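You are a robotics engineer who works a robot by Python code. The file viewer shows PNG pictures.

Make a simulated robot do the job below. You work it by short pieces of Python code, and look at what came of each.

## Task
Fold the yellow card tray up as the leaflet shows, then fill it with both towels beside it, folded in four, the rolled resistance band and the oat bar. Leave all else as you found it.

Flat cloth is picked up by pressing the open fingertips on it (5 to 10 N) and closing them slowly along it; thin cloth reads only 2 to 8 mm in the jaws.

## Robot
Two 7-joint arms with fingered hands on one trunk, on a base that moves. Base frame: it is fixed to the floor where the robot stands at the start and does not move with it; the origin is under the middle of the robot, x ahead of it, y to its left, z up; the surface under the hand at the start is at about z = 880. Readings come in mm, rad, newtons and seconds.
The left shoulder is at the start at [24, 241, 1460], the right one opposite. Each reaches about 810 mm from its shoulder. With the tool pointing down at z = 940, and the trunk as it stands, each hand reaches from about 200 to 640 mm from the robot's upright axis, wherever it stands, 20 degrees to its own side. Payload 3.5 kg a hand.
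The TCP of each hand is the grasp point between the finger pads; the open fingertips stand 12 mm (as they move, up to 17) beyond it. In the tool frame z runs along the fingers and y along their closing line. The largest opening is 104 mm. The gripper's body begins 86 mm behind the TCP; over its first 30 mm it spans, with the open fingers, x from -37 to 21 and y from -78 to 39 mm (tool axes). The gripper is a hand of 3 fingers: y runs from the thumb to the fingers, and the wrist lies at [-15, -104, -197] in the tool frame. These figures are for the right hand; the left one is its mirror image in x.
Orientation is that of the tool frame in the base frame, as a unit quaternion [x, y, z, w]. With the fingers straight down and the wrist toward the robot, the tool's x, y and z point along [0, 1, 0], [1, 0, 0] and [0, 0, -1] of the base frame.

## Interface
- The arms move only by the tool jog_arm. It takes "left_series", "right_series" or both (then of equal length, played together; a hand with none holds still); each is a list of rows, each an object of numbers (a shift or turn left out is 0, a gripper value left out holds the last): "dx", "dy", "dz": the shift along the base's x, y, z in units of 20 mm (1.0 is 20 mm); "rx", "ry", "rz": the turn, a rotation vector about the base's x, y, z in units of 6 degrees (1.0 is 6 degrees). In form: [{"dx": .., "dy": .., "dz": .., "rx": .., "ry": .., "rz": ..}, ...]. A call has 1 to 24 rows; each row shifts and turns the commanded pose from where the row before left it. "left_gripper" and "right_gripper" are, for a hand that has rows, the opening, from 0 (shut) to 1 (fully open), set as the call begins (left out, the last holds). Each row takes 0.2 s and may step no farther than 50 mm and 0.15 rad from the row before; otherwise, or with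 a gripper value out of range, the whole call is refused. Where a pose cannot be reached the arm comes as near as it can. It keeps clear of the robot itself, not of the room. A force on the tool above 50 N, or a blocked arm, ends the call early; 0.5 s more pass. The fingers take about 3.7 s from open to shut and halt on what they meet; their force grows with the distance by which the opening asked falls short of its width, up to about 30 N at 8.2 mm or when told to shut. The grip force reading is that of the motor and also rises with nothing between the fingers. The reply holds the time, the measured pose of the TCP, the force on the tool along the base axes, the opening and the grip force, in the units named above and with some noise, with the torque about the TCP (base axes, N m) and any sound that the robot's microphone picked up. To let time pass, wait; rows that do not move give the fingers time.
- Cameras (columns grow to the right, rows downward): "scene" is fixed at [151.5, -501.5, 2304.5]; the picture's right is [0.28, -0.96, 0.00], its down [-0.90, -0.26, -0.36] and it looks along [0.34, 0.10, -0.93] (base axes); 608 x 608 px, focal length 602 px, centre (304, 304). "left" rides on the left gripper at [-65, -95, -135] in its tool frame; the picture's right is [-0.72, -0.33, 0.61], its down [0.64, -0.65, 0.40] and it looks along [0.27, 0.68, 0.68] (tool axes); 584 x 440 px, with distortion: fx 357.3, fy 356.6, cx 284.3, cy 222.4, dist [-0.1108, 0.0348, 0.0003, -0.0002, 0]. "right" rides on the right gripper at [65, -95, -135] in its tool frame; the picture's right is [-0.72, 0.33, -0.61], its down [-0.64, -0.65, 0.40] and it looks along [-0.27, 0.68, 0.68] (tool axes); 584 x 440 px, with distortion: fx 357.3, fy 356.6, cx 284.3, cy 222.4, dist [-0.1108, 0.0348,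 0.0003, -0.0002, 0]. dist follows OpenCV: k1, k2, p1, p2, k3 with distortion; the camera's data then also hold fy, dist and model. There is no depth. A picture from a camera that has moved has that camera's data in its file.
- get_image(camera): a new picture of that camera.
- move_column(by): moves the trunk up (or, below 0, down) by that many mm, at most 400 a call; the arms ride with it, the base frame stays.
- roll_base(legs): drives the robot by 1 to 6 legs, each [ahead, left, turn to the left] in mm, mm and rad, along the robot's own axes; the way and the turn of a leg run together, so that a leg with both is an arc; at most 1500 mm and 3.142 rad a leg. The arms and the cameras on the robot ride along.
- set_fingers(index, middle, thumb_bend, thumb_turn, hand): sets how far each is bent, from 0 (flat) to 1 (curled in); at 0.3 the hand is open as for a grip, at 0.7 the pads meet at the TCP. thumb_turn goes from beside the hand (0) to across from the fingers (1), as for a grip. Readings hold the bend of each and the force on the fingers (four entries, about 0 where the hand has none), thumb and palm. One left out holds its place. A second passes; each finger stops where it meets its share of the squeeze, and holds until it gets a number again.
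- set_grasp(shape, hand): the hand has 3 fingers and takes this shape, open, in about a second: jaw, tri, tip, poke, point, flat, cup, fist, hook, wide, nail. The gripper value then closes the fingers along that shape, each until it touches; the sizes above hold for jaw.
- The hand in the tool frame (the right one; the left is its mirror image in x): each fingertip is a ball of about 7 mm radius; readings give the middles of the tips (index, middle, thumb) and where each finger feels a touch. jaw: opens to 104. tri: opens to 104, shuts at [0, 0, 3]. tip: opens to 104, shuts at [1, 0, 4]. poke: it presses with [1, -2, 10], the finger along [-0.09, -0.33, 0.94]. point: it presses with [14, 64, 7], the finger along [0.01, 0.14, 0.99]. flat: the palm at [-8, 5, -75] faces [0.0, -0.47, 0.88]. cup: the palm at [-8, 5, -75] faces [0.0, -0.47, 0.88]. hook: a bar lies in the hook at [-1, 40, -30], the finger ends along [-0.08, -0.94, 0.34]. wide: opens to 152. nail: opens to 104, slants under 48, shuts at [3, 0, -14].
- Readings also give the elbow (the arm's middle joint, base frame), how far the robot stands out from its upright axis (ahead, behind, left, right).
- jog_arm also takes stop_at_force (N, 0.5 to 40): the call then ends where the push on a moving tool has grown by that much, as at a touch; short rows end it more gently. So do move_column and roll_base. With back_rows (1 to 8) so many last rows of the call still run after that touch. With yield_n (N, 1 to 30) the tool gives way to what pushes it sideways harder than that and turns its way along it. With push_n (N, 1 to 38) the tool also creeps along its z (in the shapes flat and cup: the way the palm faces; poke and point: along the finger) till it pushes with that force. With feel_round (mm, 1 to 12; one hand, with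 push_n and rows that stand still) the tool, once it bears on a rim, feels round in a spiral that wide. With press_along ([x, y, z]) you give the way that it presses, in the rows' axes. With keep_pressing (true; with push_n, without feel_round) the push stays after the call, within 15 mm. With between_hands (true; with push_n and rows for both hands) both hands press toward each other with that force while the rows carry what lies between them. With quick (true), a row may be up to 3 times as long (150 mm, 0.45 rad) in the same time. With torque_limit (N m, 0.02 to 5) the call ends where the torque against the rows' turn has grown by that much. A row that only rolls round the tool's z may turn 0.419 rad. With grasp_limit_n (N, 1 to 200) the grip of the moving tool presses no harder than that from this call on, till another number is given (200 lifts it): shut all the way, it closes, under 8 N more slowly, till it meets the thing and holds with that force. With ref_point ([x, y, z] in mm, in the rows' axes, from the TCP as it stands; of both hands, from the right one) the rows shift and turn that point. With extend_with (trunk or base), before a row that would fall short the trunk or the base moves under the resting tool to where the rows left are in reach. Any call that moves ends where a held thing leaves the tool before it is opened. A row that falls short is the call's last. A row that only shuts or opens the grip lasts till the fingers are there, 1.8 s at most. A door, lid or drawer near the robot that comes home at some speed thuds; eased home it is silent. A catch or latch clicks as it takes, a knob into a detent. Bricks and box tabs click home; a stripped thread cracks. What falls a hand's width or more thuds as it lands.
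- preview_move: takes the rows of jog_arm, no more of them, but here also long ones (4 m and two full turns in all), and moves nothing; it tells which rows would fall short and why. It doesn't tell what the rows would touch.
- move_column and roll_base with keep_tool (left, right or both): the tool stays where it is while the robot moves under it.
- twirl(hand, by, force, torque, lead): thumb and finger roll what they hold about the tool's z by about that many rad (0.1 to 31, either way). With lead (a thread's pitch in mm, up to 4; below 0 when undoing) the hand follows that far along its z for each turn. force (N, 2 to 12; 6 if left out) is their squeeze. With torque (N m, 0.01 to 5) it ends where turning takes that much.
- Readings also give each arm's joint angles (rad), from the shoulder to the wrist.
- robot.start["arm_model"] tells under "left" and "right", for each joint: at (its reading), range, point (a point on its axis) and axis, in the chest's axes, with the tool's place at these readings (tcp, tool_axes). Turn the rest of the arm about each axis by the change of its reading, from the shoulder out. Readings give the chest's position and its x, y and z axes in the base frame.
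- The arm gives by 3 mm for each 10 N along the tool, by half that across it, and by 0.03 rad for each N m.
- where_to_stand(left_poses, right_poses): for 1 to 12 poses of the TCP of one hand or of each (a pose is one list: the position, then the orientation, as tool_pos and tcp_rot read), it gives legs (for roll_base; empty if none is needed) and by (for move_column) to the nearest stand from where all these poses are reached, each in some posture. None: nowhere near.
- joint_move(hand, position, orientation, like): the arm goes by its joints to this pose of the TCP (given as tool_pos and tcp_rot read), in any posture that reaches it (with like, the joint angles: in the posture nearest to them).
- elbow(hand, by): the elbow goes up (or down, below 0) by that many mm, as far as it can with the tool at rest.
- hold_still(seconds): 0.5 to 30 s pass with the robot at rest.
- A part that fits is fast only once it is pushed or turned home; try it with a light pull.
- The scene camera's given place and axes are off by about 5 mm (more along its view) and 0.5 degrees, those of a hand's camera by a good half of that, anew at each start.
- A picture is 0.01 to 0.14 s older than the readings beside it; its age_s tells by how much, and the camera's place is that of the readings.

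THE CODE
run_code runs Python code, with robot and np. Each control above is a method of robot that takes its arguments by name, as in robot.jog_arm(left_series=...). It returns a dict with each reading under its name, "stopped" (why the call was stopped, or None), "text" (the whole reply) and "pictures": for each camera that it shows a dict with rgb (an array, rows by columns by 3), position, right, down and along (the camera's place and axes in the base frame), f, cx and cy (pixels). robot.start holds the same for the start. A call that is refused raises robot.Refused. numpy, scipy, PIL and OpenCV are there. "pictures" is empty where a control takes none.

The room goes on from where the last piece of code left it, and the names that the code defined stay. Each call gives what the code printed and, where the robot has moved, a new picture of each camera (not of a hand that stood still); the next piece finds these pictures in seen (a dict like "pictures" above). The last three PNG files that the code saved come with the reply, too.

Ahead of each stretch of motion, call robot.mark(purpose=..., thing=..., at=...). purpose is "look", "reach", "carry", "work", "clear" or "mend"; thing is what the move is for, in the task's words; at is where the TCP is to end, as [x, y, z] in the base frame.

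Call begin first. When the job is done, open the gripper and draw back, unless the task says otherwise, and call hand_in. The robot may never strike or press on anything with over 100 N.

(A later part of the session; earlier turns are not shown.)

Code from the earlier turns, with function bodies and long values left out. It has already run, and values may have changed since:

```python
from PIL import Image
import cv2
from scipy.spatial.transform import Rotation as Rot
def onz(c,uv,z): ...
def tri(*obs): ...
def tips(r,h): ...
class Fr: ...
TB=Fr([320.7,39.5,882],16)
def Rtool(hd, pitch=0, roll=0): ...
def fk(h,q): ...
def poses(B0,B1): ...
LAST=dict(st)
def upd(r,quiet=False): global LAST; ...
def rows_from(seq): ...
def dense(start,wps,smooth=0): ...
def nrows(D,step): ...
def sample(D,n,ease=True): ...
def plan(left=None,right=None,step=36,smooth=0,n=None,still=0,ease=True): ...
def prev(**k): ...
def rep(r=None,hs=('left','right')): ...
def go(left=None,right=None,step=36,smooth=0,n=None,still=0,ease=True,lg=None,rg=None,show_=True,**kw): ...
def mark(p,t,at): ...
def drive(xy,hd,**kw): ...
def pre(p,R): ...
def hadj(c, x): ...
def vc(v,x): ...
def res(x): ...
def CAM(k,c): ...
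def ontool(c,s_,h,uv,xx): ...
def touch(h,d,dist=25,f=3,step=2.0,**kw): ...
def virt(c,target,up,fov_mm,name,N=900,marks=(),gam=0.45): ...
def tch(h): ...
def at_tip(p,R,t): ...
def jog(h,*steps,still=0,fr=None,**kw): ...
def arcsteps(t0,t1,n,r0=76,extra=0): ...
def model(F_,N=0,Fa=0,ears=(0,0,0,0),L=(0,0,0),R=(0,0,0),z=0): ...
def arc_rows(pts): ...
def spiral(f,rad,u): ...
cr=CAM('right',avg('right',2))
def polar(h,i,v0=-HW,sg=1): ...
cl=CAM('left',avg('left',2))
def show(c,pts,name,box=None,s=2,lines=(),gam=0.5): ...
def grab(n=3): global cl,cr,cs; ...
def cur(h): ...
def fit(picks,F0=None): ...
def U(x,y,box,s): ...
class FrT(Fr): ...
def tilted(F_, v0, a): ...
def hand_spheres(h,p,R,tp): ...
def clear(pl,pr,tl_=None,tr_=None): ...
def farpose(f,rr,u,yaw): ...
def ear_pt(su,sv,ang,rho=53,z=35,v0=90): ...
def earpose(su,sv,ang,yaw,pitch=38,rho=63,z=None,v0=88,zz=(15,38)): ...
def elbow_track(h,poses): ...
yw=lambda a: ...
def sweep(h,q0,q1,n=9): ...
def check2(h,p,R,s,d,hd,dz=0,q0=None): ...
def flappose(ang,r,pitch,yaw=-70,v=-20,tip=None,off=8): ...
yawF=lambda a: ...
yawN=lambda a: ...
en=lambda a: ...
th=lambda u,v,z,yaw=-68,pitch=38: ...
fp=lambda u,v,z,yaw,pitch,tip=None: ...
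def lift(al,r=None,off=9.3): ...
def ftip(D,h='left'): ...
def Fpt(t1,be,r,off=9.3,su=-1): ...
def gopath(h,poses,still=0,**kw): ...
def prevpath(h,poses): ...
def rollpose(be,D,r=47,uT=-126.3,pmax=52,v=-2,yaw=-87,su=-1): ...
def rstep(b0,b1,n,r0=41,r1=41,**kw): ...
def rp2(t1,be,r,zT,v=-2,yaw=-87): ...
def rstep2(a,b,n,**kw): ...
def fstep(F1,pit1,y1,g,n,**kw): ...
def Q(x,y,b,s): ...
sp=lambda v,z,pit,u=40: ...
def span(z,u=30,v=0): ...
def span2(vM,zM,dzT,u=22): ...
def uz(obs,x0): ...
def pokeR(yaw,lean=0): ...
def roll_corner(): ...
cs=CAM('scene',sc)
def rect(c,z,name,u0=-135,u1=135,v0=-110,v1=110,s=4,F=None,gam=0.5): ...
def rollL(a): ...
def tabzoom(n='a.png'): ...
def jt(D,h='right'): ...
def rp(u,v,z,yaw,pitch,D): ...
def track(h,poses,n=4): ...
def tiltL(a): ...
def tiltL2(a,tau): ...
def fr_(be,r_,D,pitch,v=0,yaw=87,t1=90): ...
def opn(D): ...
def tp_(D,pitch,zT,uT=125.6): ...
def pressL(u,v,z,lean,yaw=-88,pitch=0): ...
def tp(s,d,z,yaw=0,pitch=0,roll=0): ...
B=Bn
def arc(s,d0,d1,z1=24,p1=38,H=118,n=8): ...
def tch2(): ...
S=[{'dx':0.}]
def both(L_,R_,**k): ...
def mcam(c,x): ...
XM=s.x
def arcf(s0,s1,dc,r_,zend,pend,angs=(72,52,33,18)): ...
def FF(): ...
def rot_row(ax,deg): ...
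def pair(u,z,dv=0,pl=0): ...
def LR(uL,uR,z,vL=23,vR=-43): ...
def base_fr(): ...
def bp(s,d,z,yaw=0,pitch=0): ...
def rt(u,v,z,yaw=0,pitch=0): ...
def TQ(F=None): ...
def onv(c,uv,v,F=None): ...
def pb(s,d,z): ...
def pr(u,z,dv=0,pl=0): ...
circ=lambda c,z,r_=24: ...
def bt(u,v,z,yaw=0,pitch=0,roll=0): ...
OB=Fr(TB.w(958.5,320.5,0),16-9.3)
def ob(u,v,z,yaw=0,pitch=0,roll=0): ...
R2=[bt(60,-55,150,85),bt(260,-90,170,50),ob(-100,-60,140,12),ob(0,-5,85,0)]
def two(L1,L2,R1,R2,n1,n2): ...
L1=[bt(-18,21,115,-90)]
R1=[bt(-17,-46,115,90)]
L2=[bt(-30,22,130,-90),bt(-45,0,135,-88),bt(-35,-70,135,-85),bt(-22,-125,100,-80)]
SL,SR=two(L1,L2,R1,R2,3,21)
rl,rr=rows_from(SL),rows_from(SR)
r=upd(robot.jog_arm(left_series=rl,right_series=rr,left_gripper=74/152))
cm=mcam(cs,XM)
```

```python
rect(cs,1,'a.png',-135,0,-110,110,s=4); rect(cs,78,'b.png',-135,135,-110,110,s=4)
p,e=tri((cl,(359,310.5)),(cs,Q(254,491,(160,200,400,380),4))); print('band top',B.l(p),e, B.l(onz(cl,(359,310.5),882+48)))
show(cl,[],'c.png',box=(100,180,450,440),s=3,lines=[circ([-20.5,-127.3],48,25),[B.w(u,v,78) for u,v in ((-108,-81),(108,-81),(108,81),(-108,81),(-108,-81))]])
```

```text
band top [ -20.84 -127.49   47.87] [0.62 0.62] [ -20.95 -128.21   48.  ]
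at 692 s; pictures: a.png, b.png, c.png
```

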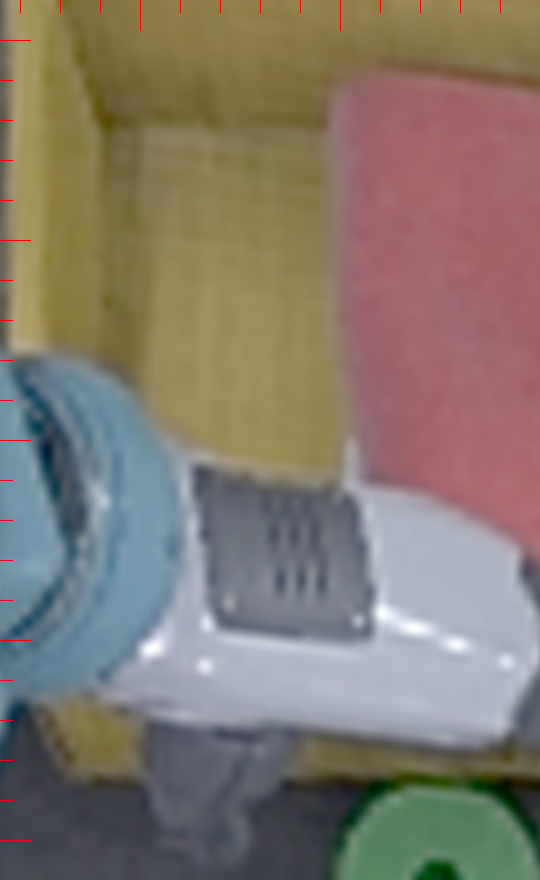

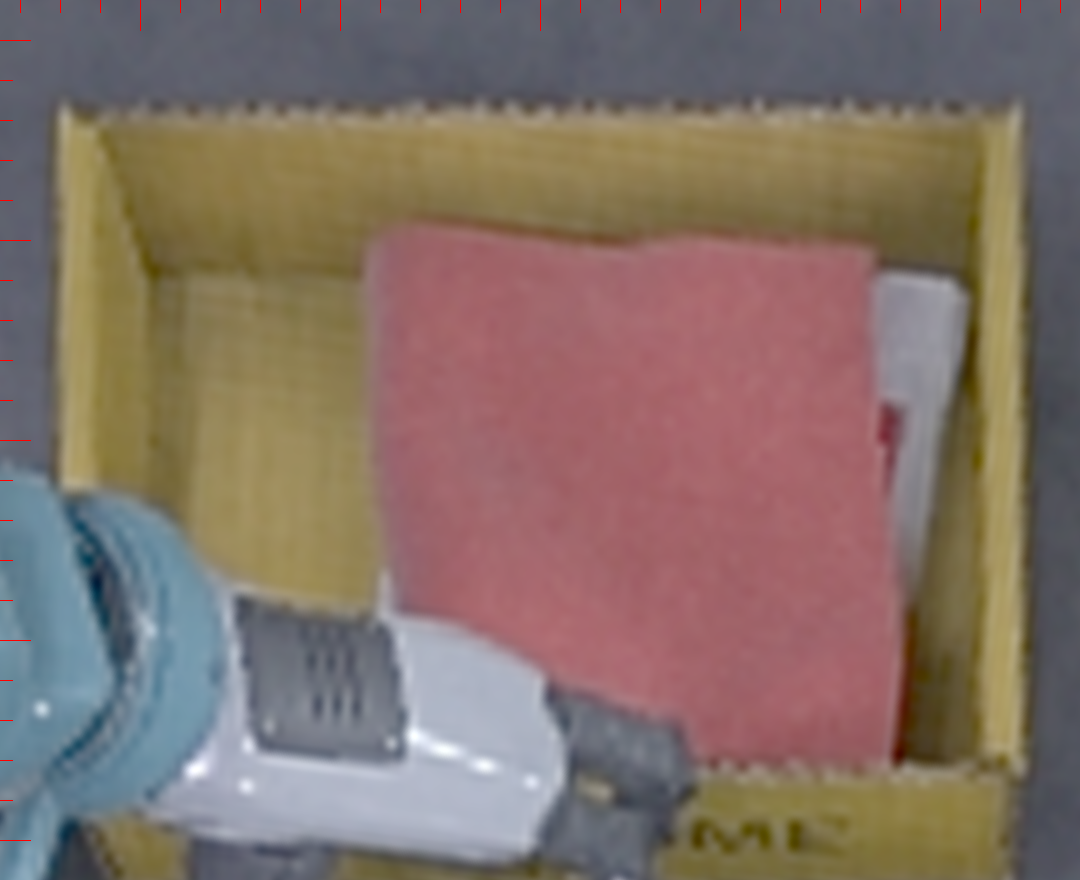

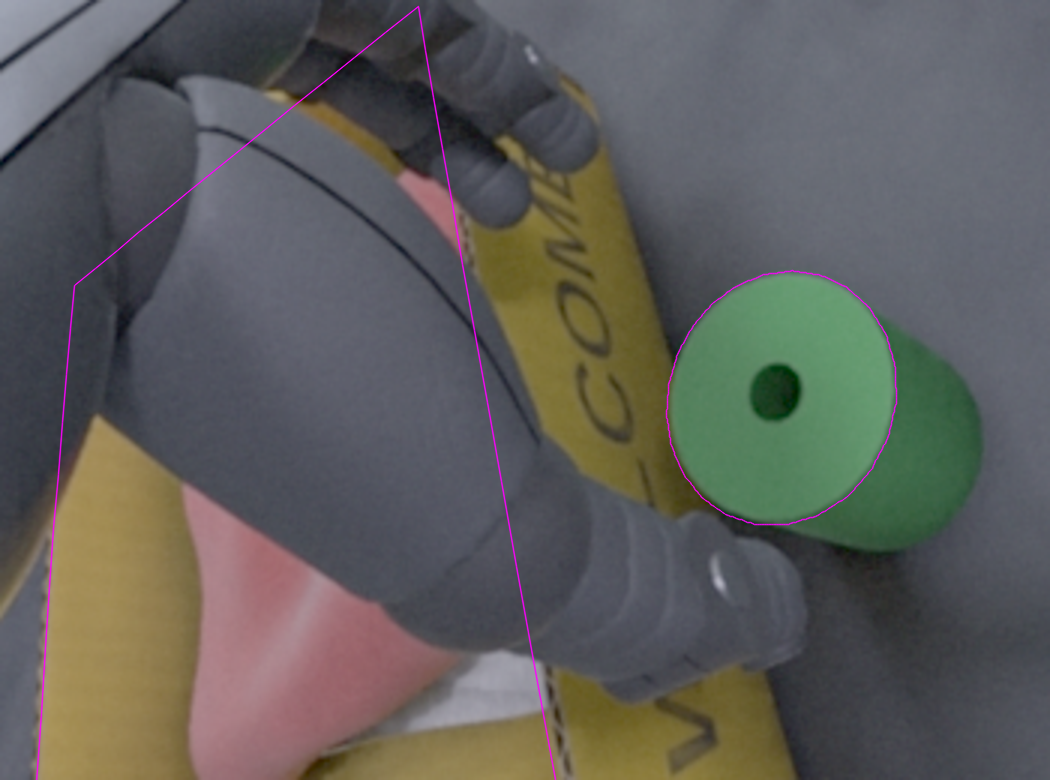

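```python
r=go(left=[bt(-21,-128.8,75,-82),bt(-21,-128.8,36,-83)],step=16,smooth=1,stop_at_force=6)
if not r['stopped']:
    r=upd(robot.jog_arm(left_series=S*8,left_gripper=0,grasp_limit_n=10)); rep(r,['left']); tch('left'); print(B.l(tips(LAST,'left')))
```

```text
> left joints allow a turn about the tool's z of: [3.142, -2.618]
left t 694.9 pos [ -21.29 -128.84   35.3 ] F [-0.32  0.03  0.9 ] gap 73.4 grip 0.0 ff [0.0, 0.0, 0.0, 0.0, 0.0, 0.1] elb [-52.87  -1.17 314.  ]
  > left joints allow a turn about the tool's z of: [3.142, -2.618]
left t 698.0 pos [ -21.2  -128.88   35.6 ] F [-0.39 -0.16  0.9 ] gap 37.8 grip 6.8 ff [4.3, 2.1, 0.0, 0.0, 6.4, 0.1] elb [-52.87  -1.17 314.  ]
['left_touch: [[-3.4, 19.7, 3.9], [8.3, 20.1, 3.8], [1.2, -23.5, 3.0]]'] [[-6.1, 24.7, 4.2], [11.0, 25.1, 3.8], [-0.2, -28.9, 3.3]] 
[[   4.06 -131.9    31.35]
 [   2.36 -114.88   31.79]
 [ -49.86 -132.62   32.34]]
[[   4.06 -131.9    31.35]
 [   2.36 -114.88   31.79]
 [ -49.86 -132.62   32.34]]
at 698 s; pictures: scene, left
```

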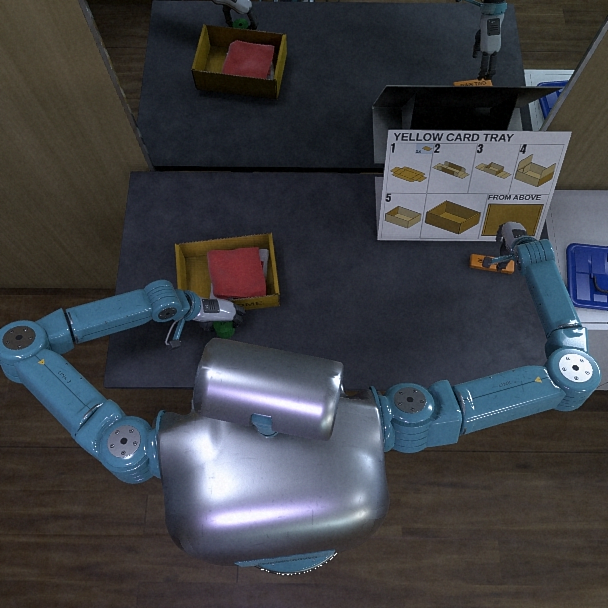

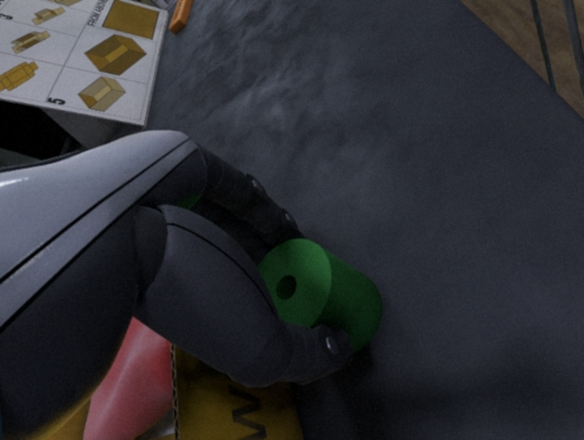

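```python
grab(3); p=onz(cl,(286.3,287),882+48); P_,R__=np.array(LAST['left_tool_pos']),Rot.from_quat(LAST['left_tcp_rot']).as_matrix()
off=R__.T@(p-P_); print(B.l(p),off)
show(cl,[],'c.png',box=(200,200,420,380),s=4,lines=[circ(B.l(p),48,25),circ(B.l(p),-2,25)])
L_=[bt(-21,-129,80,-83),bt(-23,-127,135,-78),bt(-55,-60,140,-40),bt(-78,12,135,-3),bt(-78,14,105,0)]
prev(left=L_+[bt(-78,14,38,0)],step=26,smooth=2)
```

```text
[ -22.36 -127.86   48.  ] [  1.19  -1.04 -12.4 ]
preview 24 every row is in reach
left fingertips at the last pose, as now bent (base frame): [[671.0, -82.0, 995.0], [665.0, -66.0, 995.0], [619.0, -97.0, 996.0]]
at 698 s; pictures: scene, c.png
```

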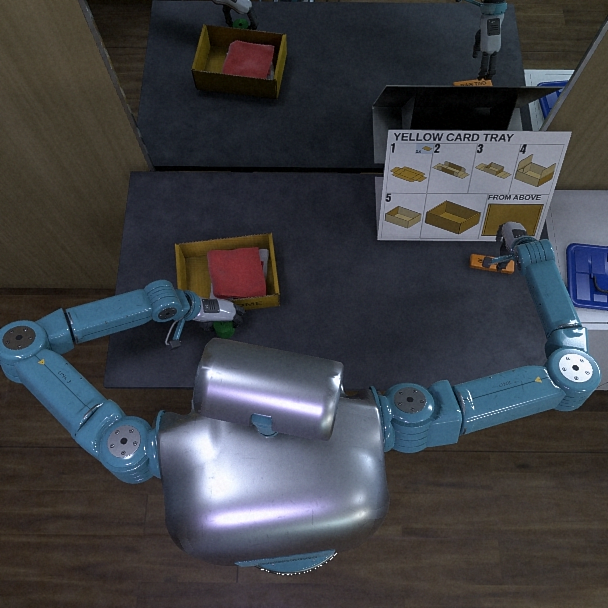

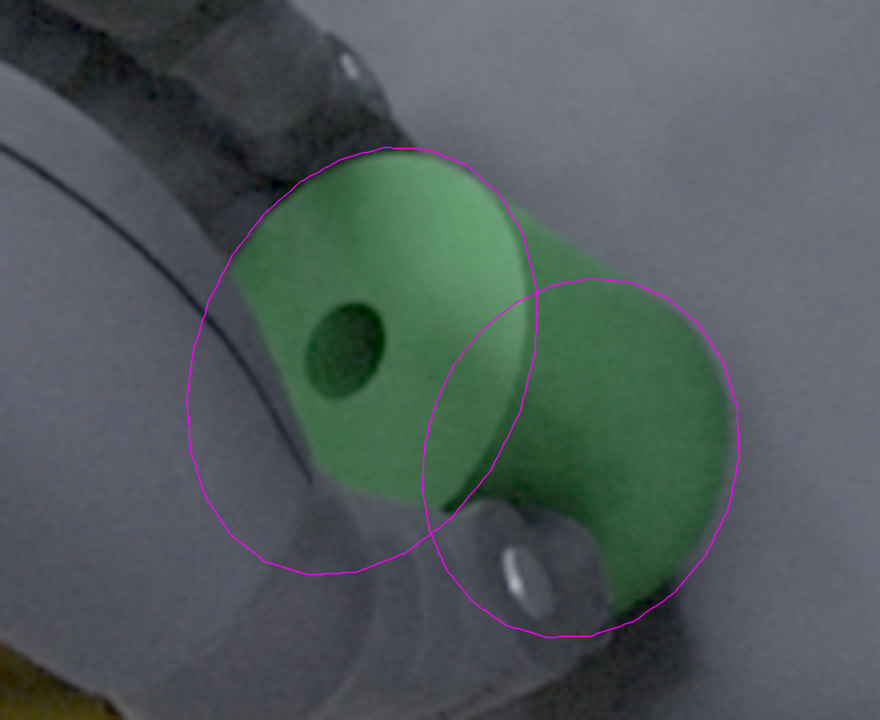

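```python
mark('carry','rolled resistance band',B.w(-78,14,38))
L_=[bt(-21,-129,85,-83),bt(-23,-127,138,-76),bt(-55,-60,142,-38),bt(-77,10,140,-4),bt(-78,14,122,0)]
prev(left=L_,step=28,smooth=2)
r=go(left=L_,step=28,smooth=2,still=1); tch('left')
grab(3); P_,R__=np.array(LAST['left_tool_pos']),Rot.from_quat(LAST['left_tcp_rot']).as_matrix(); bc=B.l(P_+R__@off); print(bc)
show(cl,[],'c.png',box=(100,120,584,440),s=2,lines=[circ(bc,bc[2],25),circ(bc,bc[2]-50,25),circ(bc,1,25),[B.w(u,v,78) for u,v in ((-110,-81),(108,-81),(108,81),(-110,81),(-110,-81))]])
```

```text
preview 22 every row is in reach
left fingertips at the last pose, as now bent (base frame): [[672.0, -81.0, 1000.0], [665.0, -65.0, 1000.0], [620.0, -97.0, 1001.0]]
  > left joints allow a turn about the tool's z of: [3.491, -2.094]
left t 702.8 pos [-77.93  14.52 122.  ] F [-0.72  0.09 -0.2 ] gap 37.8 grip 10.5 ff [6.3, 3.0, 0.1, 0.1, 9.0, 0.1] elb [-30.73  28.89 350.  ]
['left_touch: [[-5.5, 19.7, 4.0], [8.9, 20.1, 4.3], [1.3, -23.2, 2.6]]'] [[-6.3, 24.2, 3.7], [11.8, 23.9, 3.5], [-0.2, -28.9, 3.3]] 
[[-71.7   38.76 118.48]
 [-89.8   38.41 118.63]
 [-77.64 -14.36 118.51]]
[-79.15  13.39 134.39]
at 703 s; pictures: scene, left, c.png
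```

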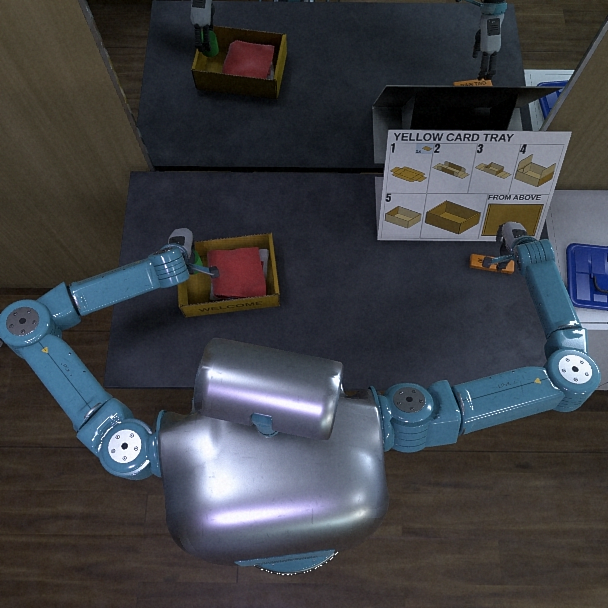

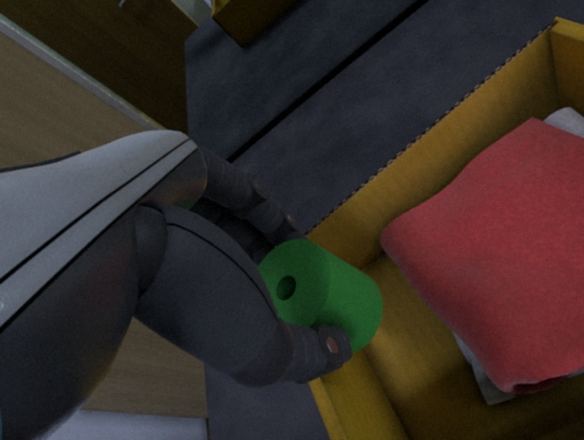

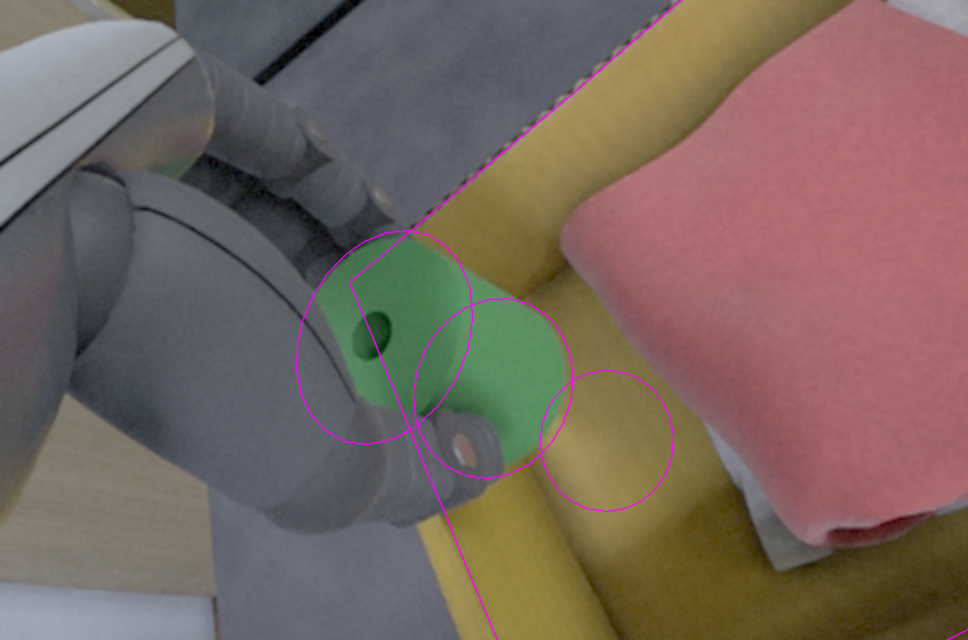

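```python
r=go(left=[bt(-78,8,85,0),bt(-78,6,48,0)],step=18,smooth=1); 
r=jog('left',*[(0,0,-2.5)]*5,stop_at_force=3,still=2)
```

```text
> left joints allow a turn about the tool's z of: [0.873, -2.094]
left t 704.3 pos [-78.04   5.2   47.8 ] F [ 0.04  0.09 -0.9 ] gap 37.8 grip 10.7 ff [6.1, 3.1, 0.0, 0.0, 9.0, 0.1] elb [-26.33  29.71 314.  ]
STOP stopped in row 7 (left hand): the force on the tool changed by as much as was asked; the commanded pose now lies on the row's line, as far along as the tool got
  > left joints allow a turn about the tool's z of: [0.873, -2.094]
  > stopped in row 7 (left hand): the force on the tool changed by as much as was asked; the commanded pose now lies on the row's line, as far along as the tool got
left t 706.1 pos [-77.6    6.21  38.  ] F [-0.25  0.43  1.  ] gap 37.8 grip 9.8 ff [6.2, 3.3, 0.0, 0.0, 8.9, 0.0] elb [-24.13  30.12 308.  ]
['left_touch: [[-5.1, 20.2, 4.2], [8.9, 19.3, 4.2], [1.0, -24.1, 2.4]]'] [[-6.3, 24.2, 3.7], [11.8, 23.9, 3.5], [-0.2, -28.9, 3.3]] 
[[-71.33  30.41  34.27]
 [-89.43  30.09  34.45]
 [-77.36 -22.7   34.75]]
at 706 s; pictures: scene, left
```

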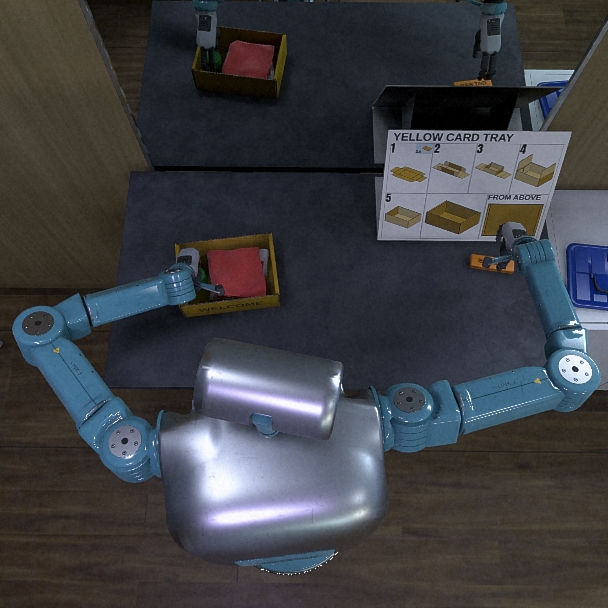

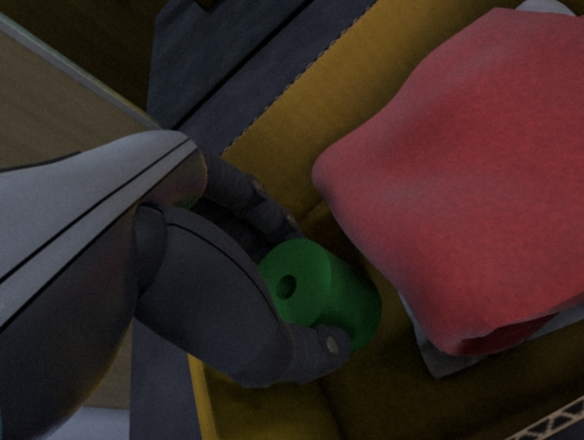

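```python
mark('clear','rolled resistance band',B.w(-170,-120,170))
r=upd(robot.jog_arm(left_series=S*5,left_gripper=64/152)); rep(r,['left'])
r=go(left=[bt(-78,6,110,0)],n=5,show_=False)
mark('reach','oat bar',OB.w(0,0.5,12.5))
L_=[bt(-85,-10,150,0),bt(-170,-120,170,0)]; R_=[ob(-1,0.5,50),ob(-1,0.5,20)]
prev(left=L_,right=R_,step=24,smooth=2)
r=go(left=L_,right=R_,step=24,smooth=2,rg=54/104,still=1)
grab(3); print(OB.l(tips(LAST,'right'))); rect(cr,15,'c.png',-90,90,-70,80,s=5,F=OB); rect(cs,50,'a.png');
```

```text
> left joints allow a turn about the tool's z of: [0.873, -2.094]
left t 708.2 pos [-77.69   6.25  37.7 ] F [-0.41  0.07  0.4 ] gap 64.4 grip 0.0 ff [0.0, 0.1, 0.0, 0.0, 0.0, 0.0] elb [-24.13  30.12 308.  ]
preview 9 left hand would fall short: row 8, 9 (row 8: joint 4 at its end (1 is at the shoulder); short by 7.0 mm and 0.0 rad; the last pose is in reach with the trunk moved by 50.0 mm; with extend_with the robot looks for a place from which the rows are in reach)
left fingertips at the last pose, as now bent (base frame): [[524.0, -43.0, 1048.0], [518.0, -27.0, 1049.0], [449.0, -69.0, 1049.0]]
right fingertips at the last pose, as now bent (base frame): [[930.0, -782.0, 898.0], [932.0, -799.0, 898.0], [855.0, -797.0, 899.0]]
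  > left hand out of reach, approached as far as the arm can: row 8 (row 8: joint 4 at its end (1 is at the shoulder); short by 7.0 mm and 0.0 rad)
  > left joints allow a turn about the tool's z of: [4.189, -1.571]
  > right joints allow a turn about the tool's z of: [2.269, 0.0]
left t 711.6 pos [-160.   -105.27  167.9 ] F [0.04 0.09 0.3 ] gap 64.4 grip 0.0 ff [0.0, 0.0, 0.0, 0.0, 0.0, 0.0] elb [-104.88  -88.21  365.  ]
right t 711.6 pos [669.28 -39.25  24.1 ] F [0.15 0.59 0.7 ] gap 53.2 grip 0.0 ff [0.1, 0.0, 0.1, 0.1, 0.0, 0.0] elb [947.9  -44.71 325.  ]
[[ -7.53  34.58  19.27]
 [  9.87  34.91  20.33]
 [ -2.   -35.11  20.9 ]]
at 712 s; pictures: scene, right, left, c.png, a.png
```

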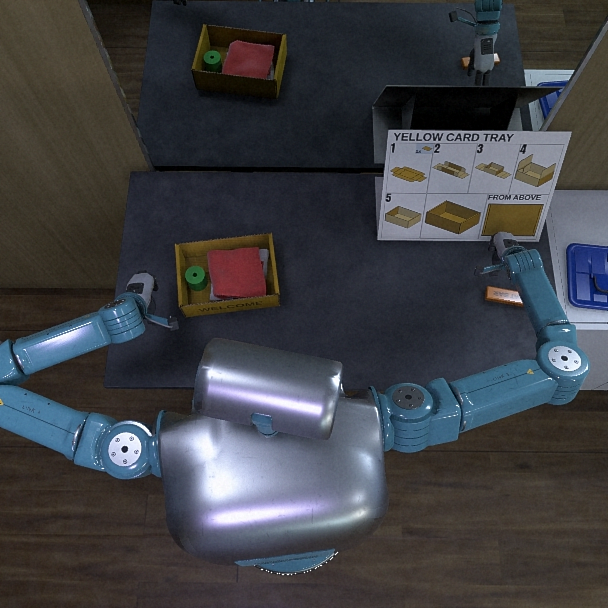

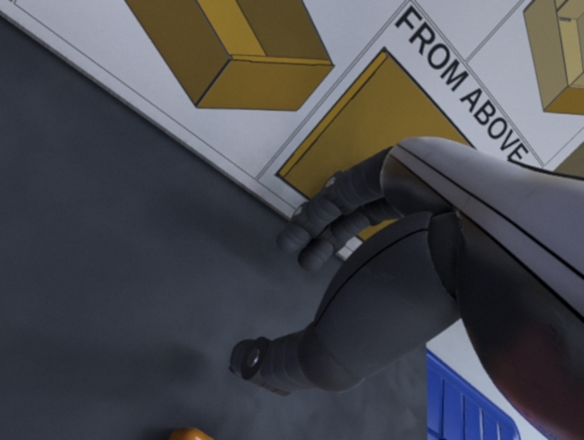

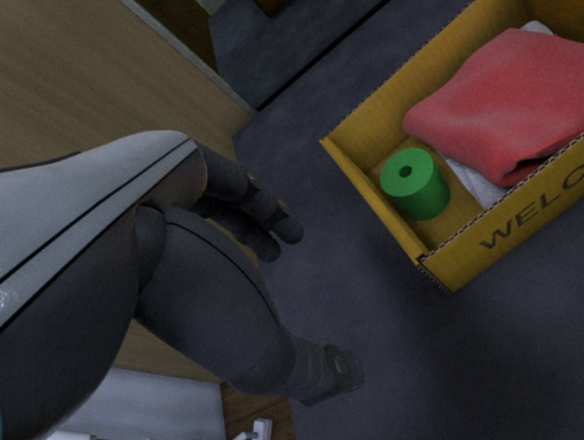

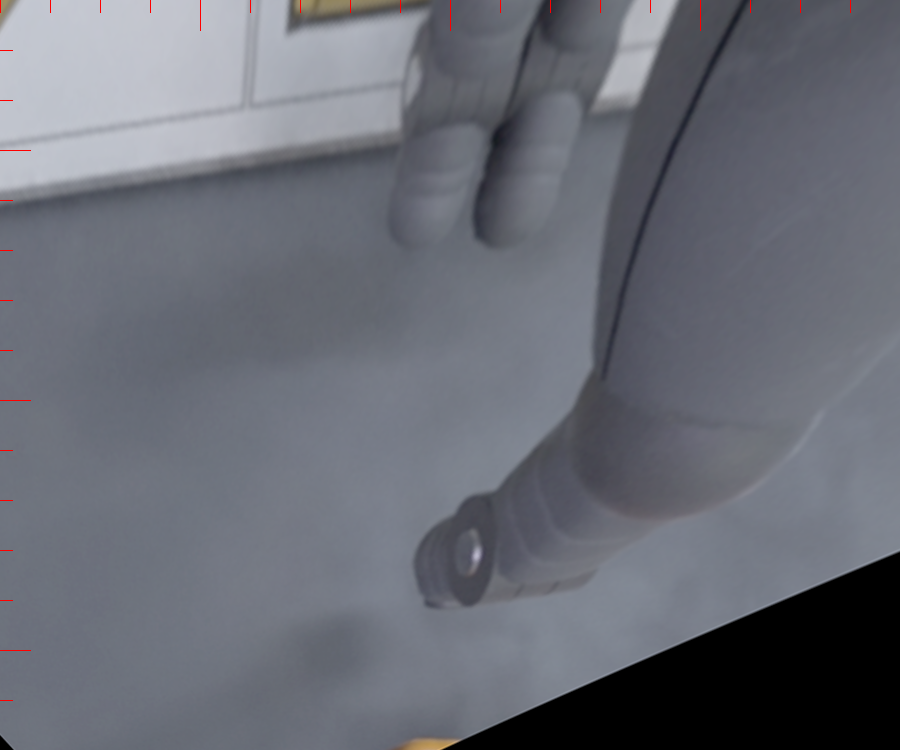

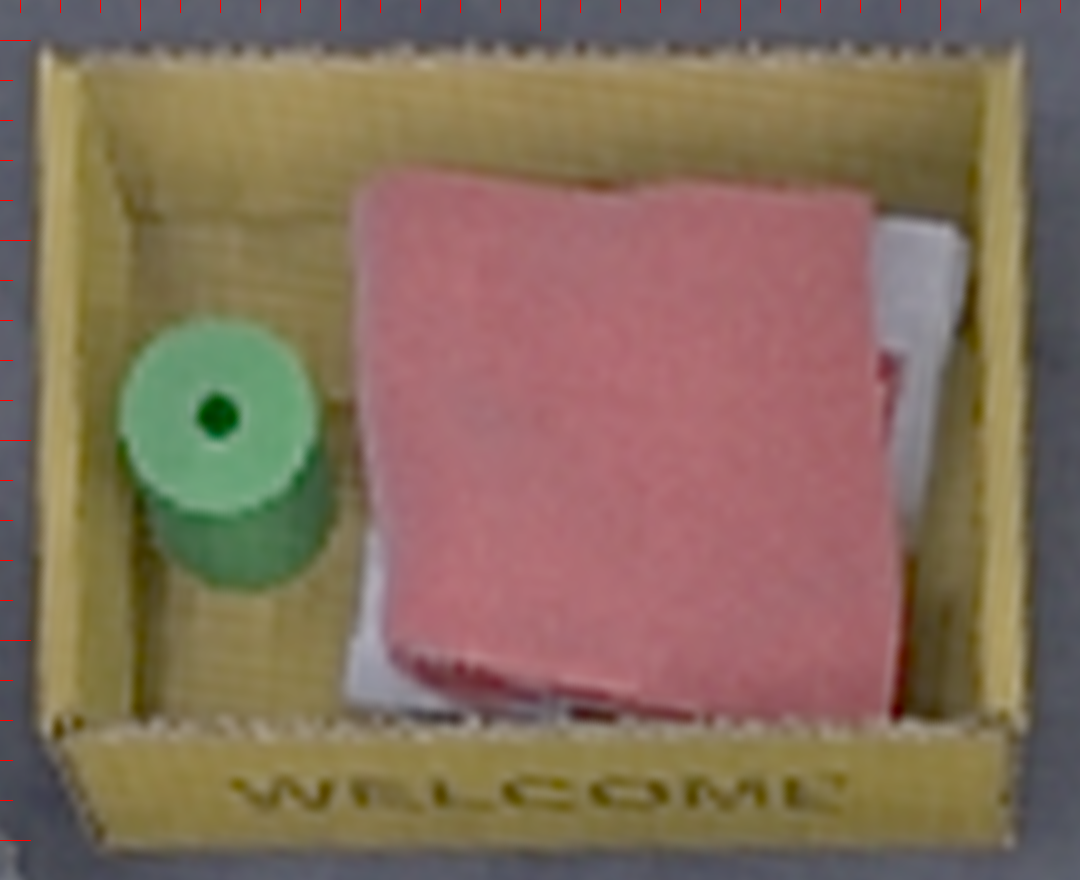

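```python
grab(6); cm=mcam(cs,XM)
rect(cs,15,'a.png',880,1120,160,400,s=4,F=TB); rect(cm,15,'b.png',880,1120,160,400,s=4,F=TB)
s0=robot.start['pictures']['scene']['rgb'].astype(float); d=np.abs(cv2.GaussianBlur(cs['rgb'].astype(float),(0,0),1)-cv2.GaussianBlur(s0,(0,0),1)).max(2)
Image.fromarray(np.hstack([s0.astype(np.uint8),np.dstack([np.clip(d*4,0,255).astype(np.uint8)]*3)])).save('c.png')
print(LAST['text'][-1500:])
```

```text
clock: 711.6
left_tool_pos: [504.2, -56.8, 1049.9]
left_tcp_rot: [0.549, 0.836, 0.0, 0.0]
left_ft_force: [0.1, 0.0, 0.3]
left_ft_torque: [-0.06, 0.03, 0.01]
left_finger_gap: 64.4
left_grip_force: 0.0
left_shape: wide
left_bend: [0.46, 0.46, 0.45, 0.99]
left_finger forces: [0.0, 0.0, 0.0, 0.0, 0.0, 0.0]
left_fingertips: [[-6.7, 37.5, 4.3], [11.3, 39.3, 3.7], [-0.6, -41.2, 2.9]]
left_joint angles: [1.784, 1.215, -1.63, 2.512, 0.998, -1.408, 1.363]
left_elbow: [207.0, 116.0, 1247.0]
left hand out of reach, approached as far as the arm can: row 8 (row 8: joint 4 at its end (1 is at the shoulder); short by 7.0 mm and 0.0 rad)
right_tool_pos: [893.3, -792.1, 906.1]
right_tcp_rot: [0.664, 0.748, 0.0, 0.002]
right_ft_force: [0.6, 0.1, 0.7]
right_ft_torque: [-0.02, 0.13, 0.0]
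right_finger_gap: 53.2
right_grip_force: 0.0
right_shape: jaw
right_bend: [0.49, 0.49, 0.5, 1.0]
right_finger forces: [0.1, 0.0, 0.1, 0.1, 0.0, 0.0]
right_fingertips: [[6.1, 34.1, 4.9], [-11.3, 34.4, 3.9], [0.7, -35.6, 3.1]]
right_joint angles: [1.105, 1.464, -1.381, 1.438, 1.285, -0.574, 0.429]
right_elbow: [539.0, -884.0, 1207.0]
left joints allow a turn about the tool's z of: [4.189, -1.571]
right joints allow a turn about the tool's z of: [2.269, 0.0]
trunk travel left (down, up): [-331.0, 423.0]
robot x, y, heading: [231.0, -431.2, 0.393]
stands out: [540.0, 240.0, 570.0, 630.0]
chest position: [264.7, -416.0, 1236.7]
chest axes: [[0.918, 0.3826, -0.1042], [-0.3847, 0.923, 0.0001], [0.0963, 0.04, 0.9946]]
at 712 s; pictures: a.png, b.png, c.png
```

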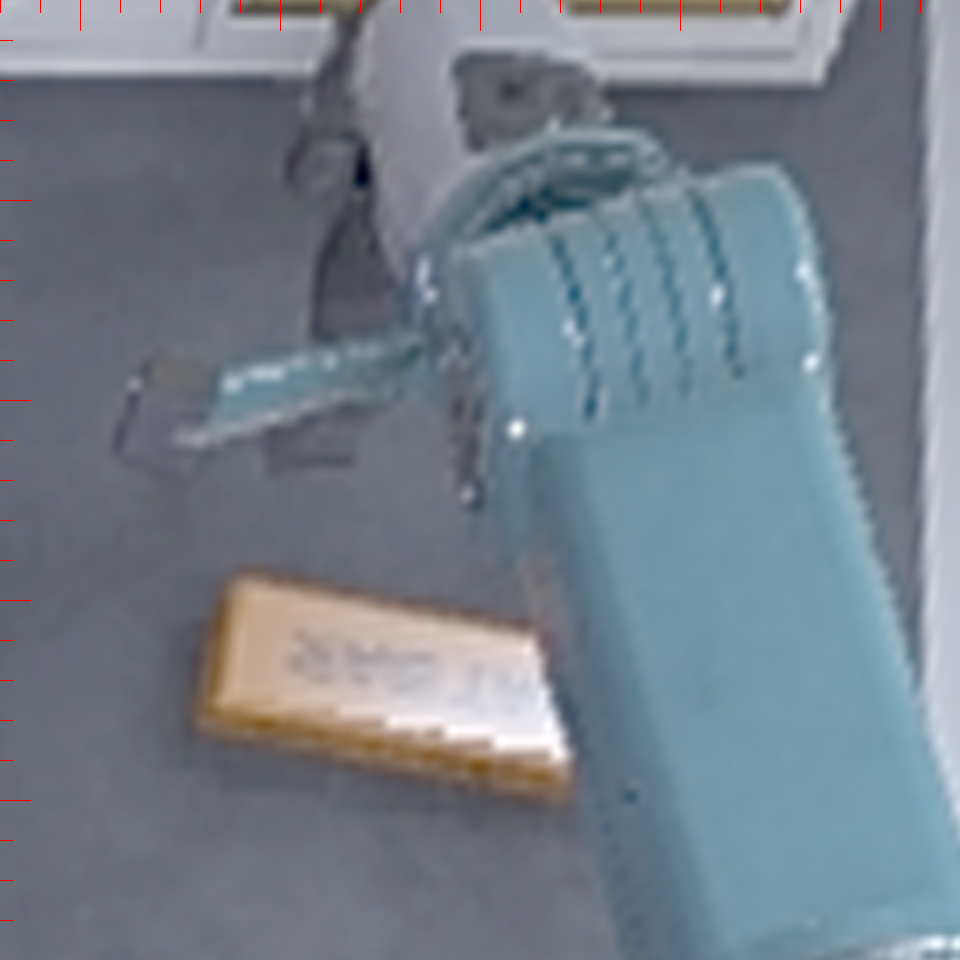

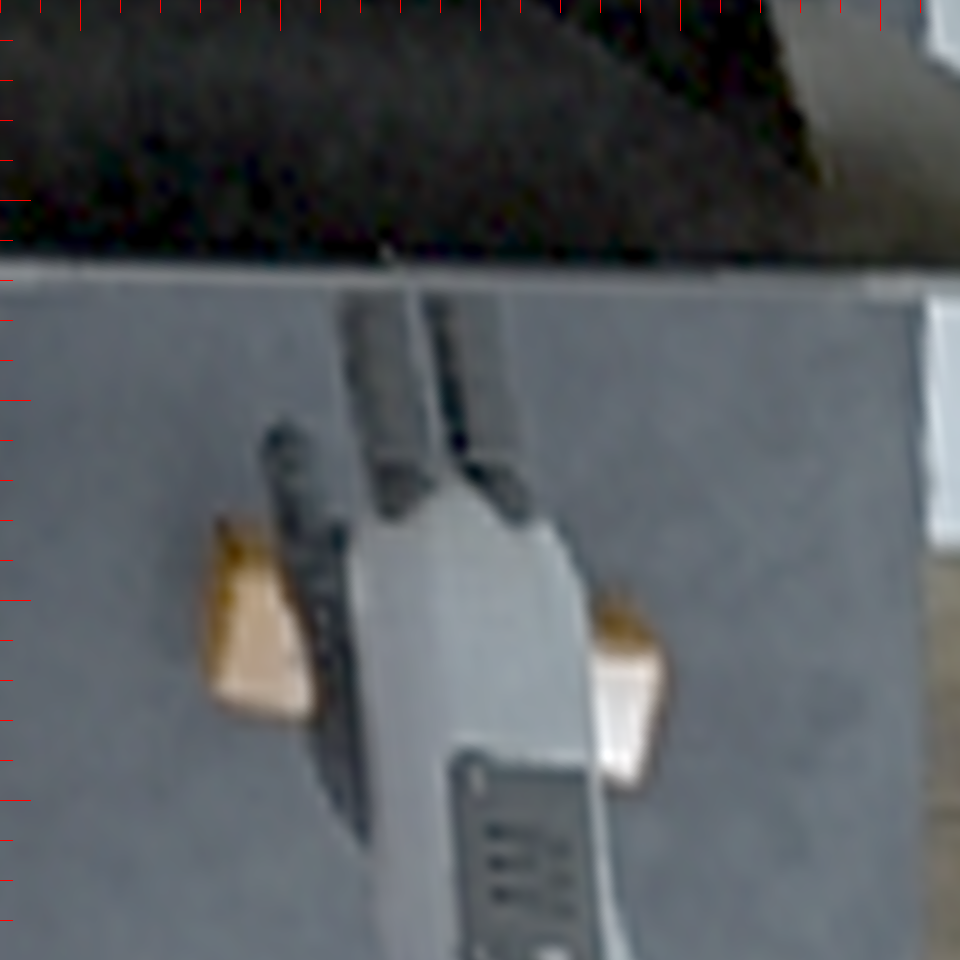

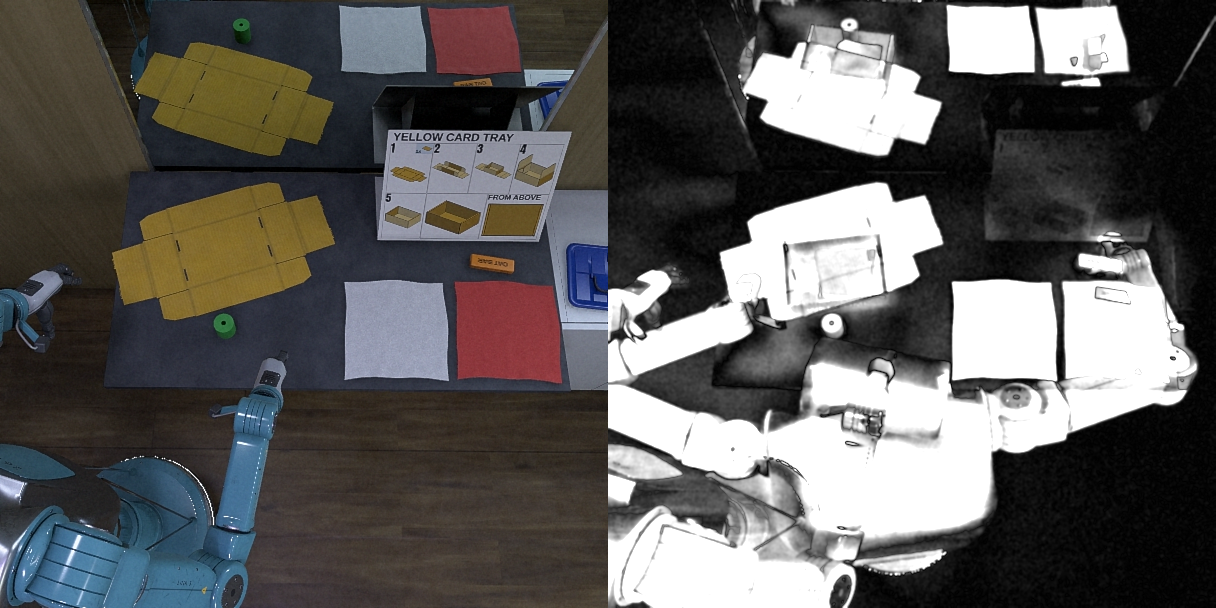

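```python
OB=Fr(TB.w(990,229,0),16-11)
mark('reach','oat bar',OB.w(0,0,12.5))
c=OB.l(cur('right')[0]); print(c)
R_=[ob(c[0]+2,c[1]-5,52,1.5),ob(-1,12,62),ob(-1,0,52)]
prev(right=R_+[ob(-1,0,12.5)],step=20,smooth=2)
r=go(right=R_,step=20,smooth=2,still=1)
grab(3); print(OB.l(tips(LAST,'right'))); rect(cr,15,'c.png',-90,90,-70,80,s=5,F=OB); rect(cs,15,'a.png',-90,90,-70,80,s=5,F=OB);
```

```text
[-49.77  84.25  24.1 ]
preview 10 every row is in reach
right fingertips at the last pose, as now bent (base frame): [[847.0, -839.0, 891.0], [849.0, -856.0, 891.0], [779.0, -851.0, 892.0]]
  > right joints allow a turn about the tool's z of: [0.0, 0.0]
right t 713.7 pos [ 689.6  -135.04   52.6 ] F [0.12 0.28 0.7 ] gap 53.2 grip 0.1 ff [0.0, 0.0, 0.0, 0.1, 0.0, 0.0] elb [ 960.46 -124.25  377.  ]
[[ -6.58  33.78  47.57]
 [ 10.83  34.14  48.54]
 [ -0.94 -35.89  49.65]]
at 714 s; pictures: scene, right, c.png, a.png
```

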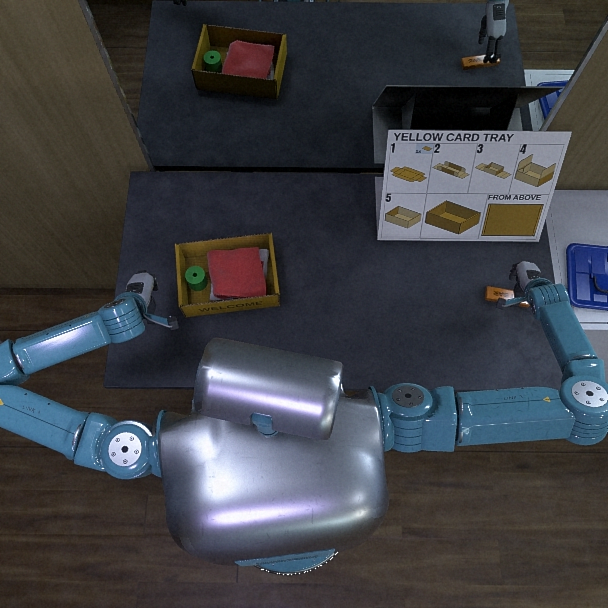

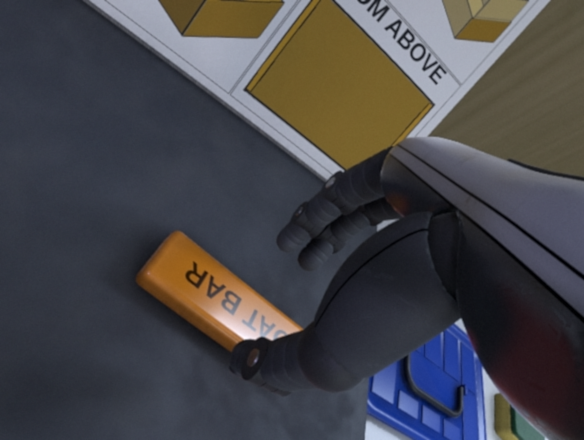

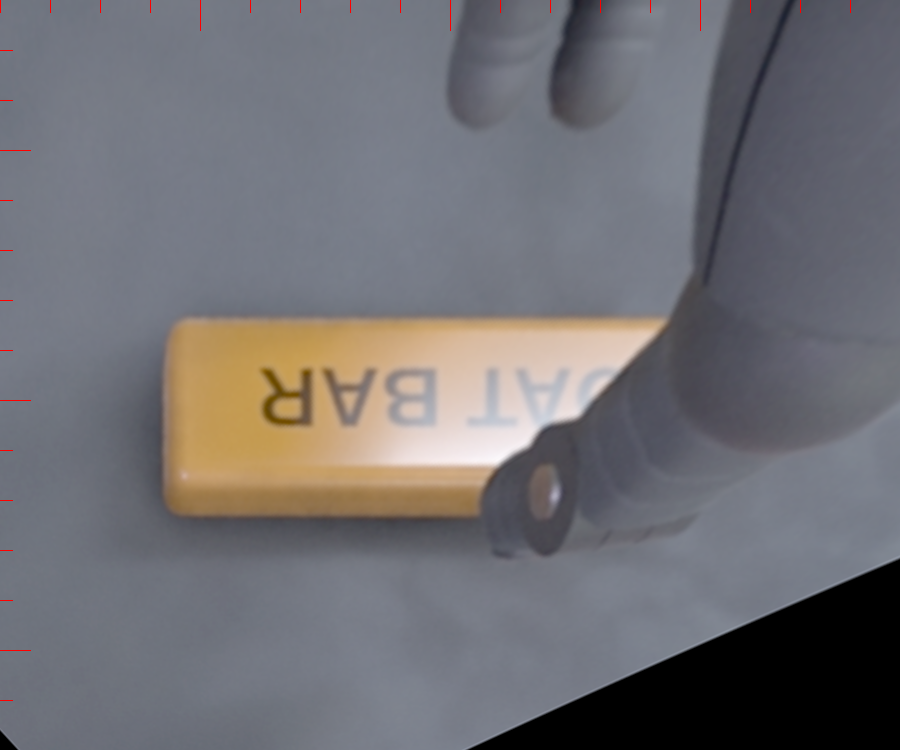

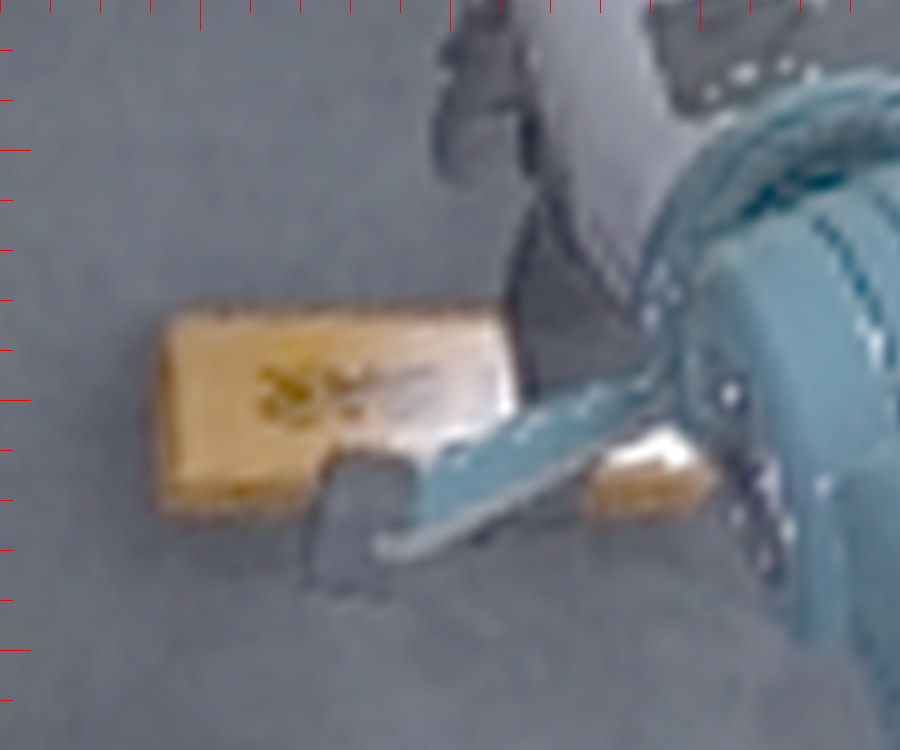

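```python
print(LAST['right_joint angles'])
prev(right=[ob(-3,0.5,30),ob(-3,0.5,12.5)],step=12)
r=go(right=[ob(-3,0.5,30),ob(-3,0.5,12.5)],step=12,stop_at_force=5)
if not r['stopped']:
    r=upd(robot.jog_arm(right_series=S*10,right_gripper=0,grasp_limit_n=4)); rep(r,['right']); tch('right'); print(OB.l(tips(LAST,'right')), LAST['right_joint angles'])
```

```text
[1.044, 1.785, -1.424, 1.696, 1.375, -0.471, 0.41]
preview 4 every row is in reach
right fingertips at the last pose, as now bent (base frame): [[848.0, -837.0, 891.0], [849.0, -854.0, 891.0], [779.0, -849.0, 891.0]]
  > right joints allow a turn about the tool's z of: [0.0, 0.0]
right t 715.7 pos [ 687.15 -132.89   11.9 ] F [0.16 0.37 1.  ] gap 53.2 grip 0.1 ff [0.1, 0.0, 0.0, 0.0, 0.0, 0.0] elb [ 960.34 -106.53  364.  ]
  > right joints allow a turn about the tool's z of: [0.0, 0.0]
right t 718.9 pos [ 687.15 -132.89   12.2 ] F [0.07 0.41 1.  ] gap 29.4 grip 4.0 ff [2.6, 2.0, 0.1, 0.0, 4.7, 0.0] elb [ 960.34 -106.53  364.  ]
['right_touch: [[6.0, 15.4, 4.1], [-11.4, 15.1, 3.7], [-0.2, -18.9, 3.0]]'] [[5.8, 20.9, 4.9], [-11.0, 21.6, 4.2], [0.6, -24.8, 2.3]] 
[[ 688.35 -111.25    7.22]
 [ 704.49 -115.98    7.89]
 [ 678.62 -156.2    10.  ]]
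[[ -9.02  21.9    7.22]
 [  7.78  22.5    7.89]
 [ -4.12 -23.82  10.  ]] [1.0, 1.714, -1.489, 1.644, 1.248, -0.374, 0.543]
at 719 s; pictures: scene, right
```

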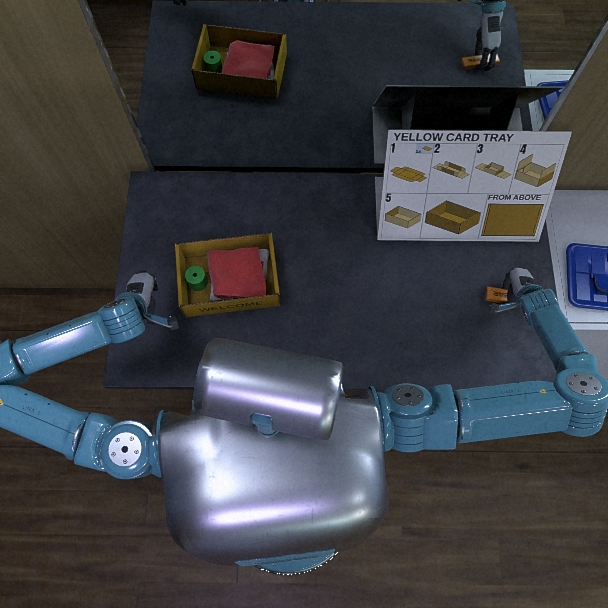

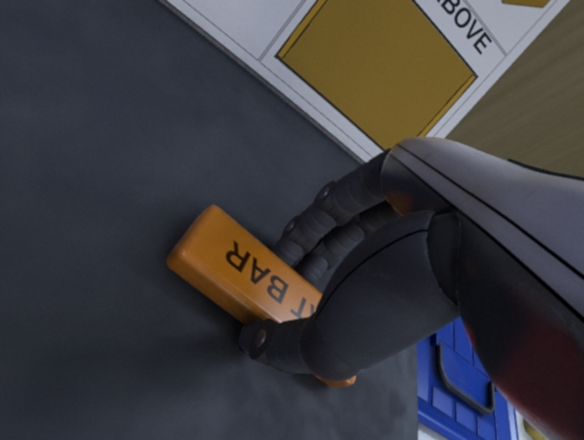

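```python
R_=[ob(-5,0,45),ob(-40,0,105,2),bt(330,-70,135,-6),bt(90,-8,130,0),bt(24,0,115,0),bt(22,0,80,0)]
pl=plan(right=R_,step=36,smooth=2); print(len(pl['right_series']))
prev(right=R_,n=24,smooth=2)
prev(right=R_+[bt(22,0,45,0)],n=24,smooth=2)
```

```text
26
preview 24 every row is in reach
right fingertips at the last pose, as now bent (base frame): [[690.0, -168.0, 958.0], [696.0, -184.0, 958.0], [650.0, -192.0, 959.0]]
preview 24 every row is in reach
right fingertips at the last pose, as now bent (base frame): [[690.0, -168.0, 924.0], [696.0, -184.0, 924.0], [650.0, -192.0, 925.0]]
at 719 s; pictures: scene
```

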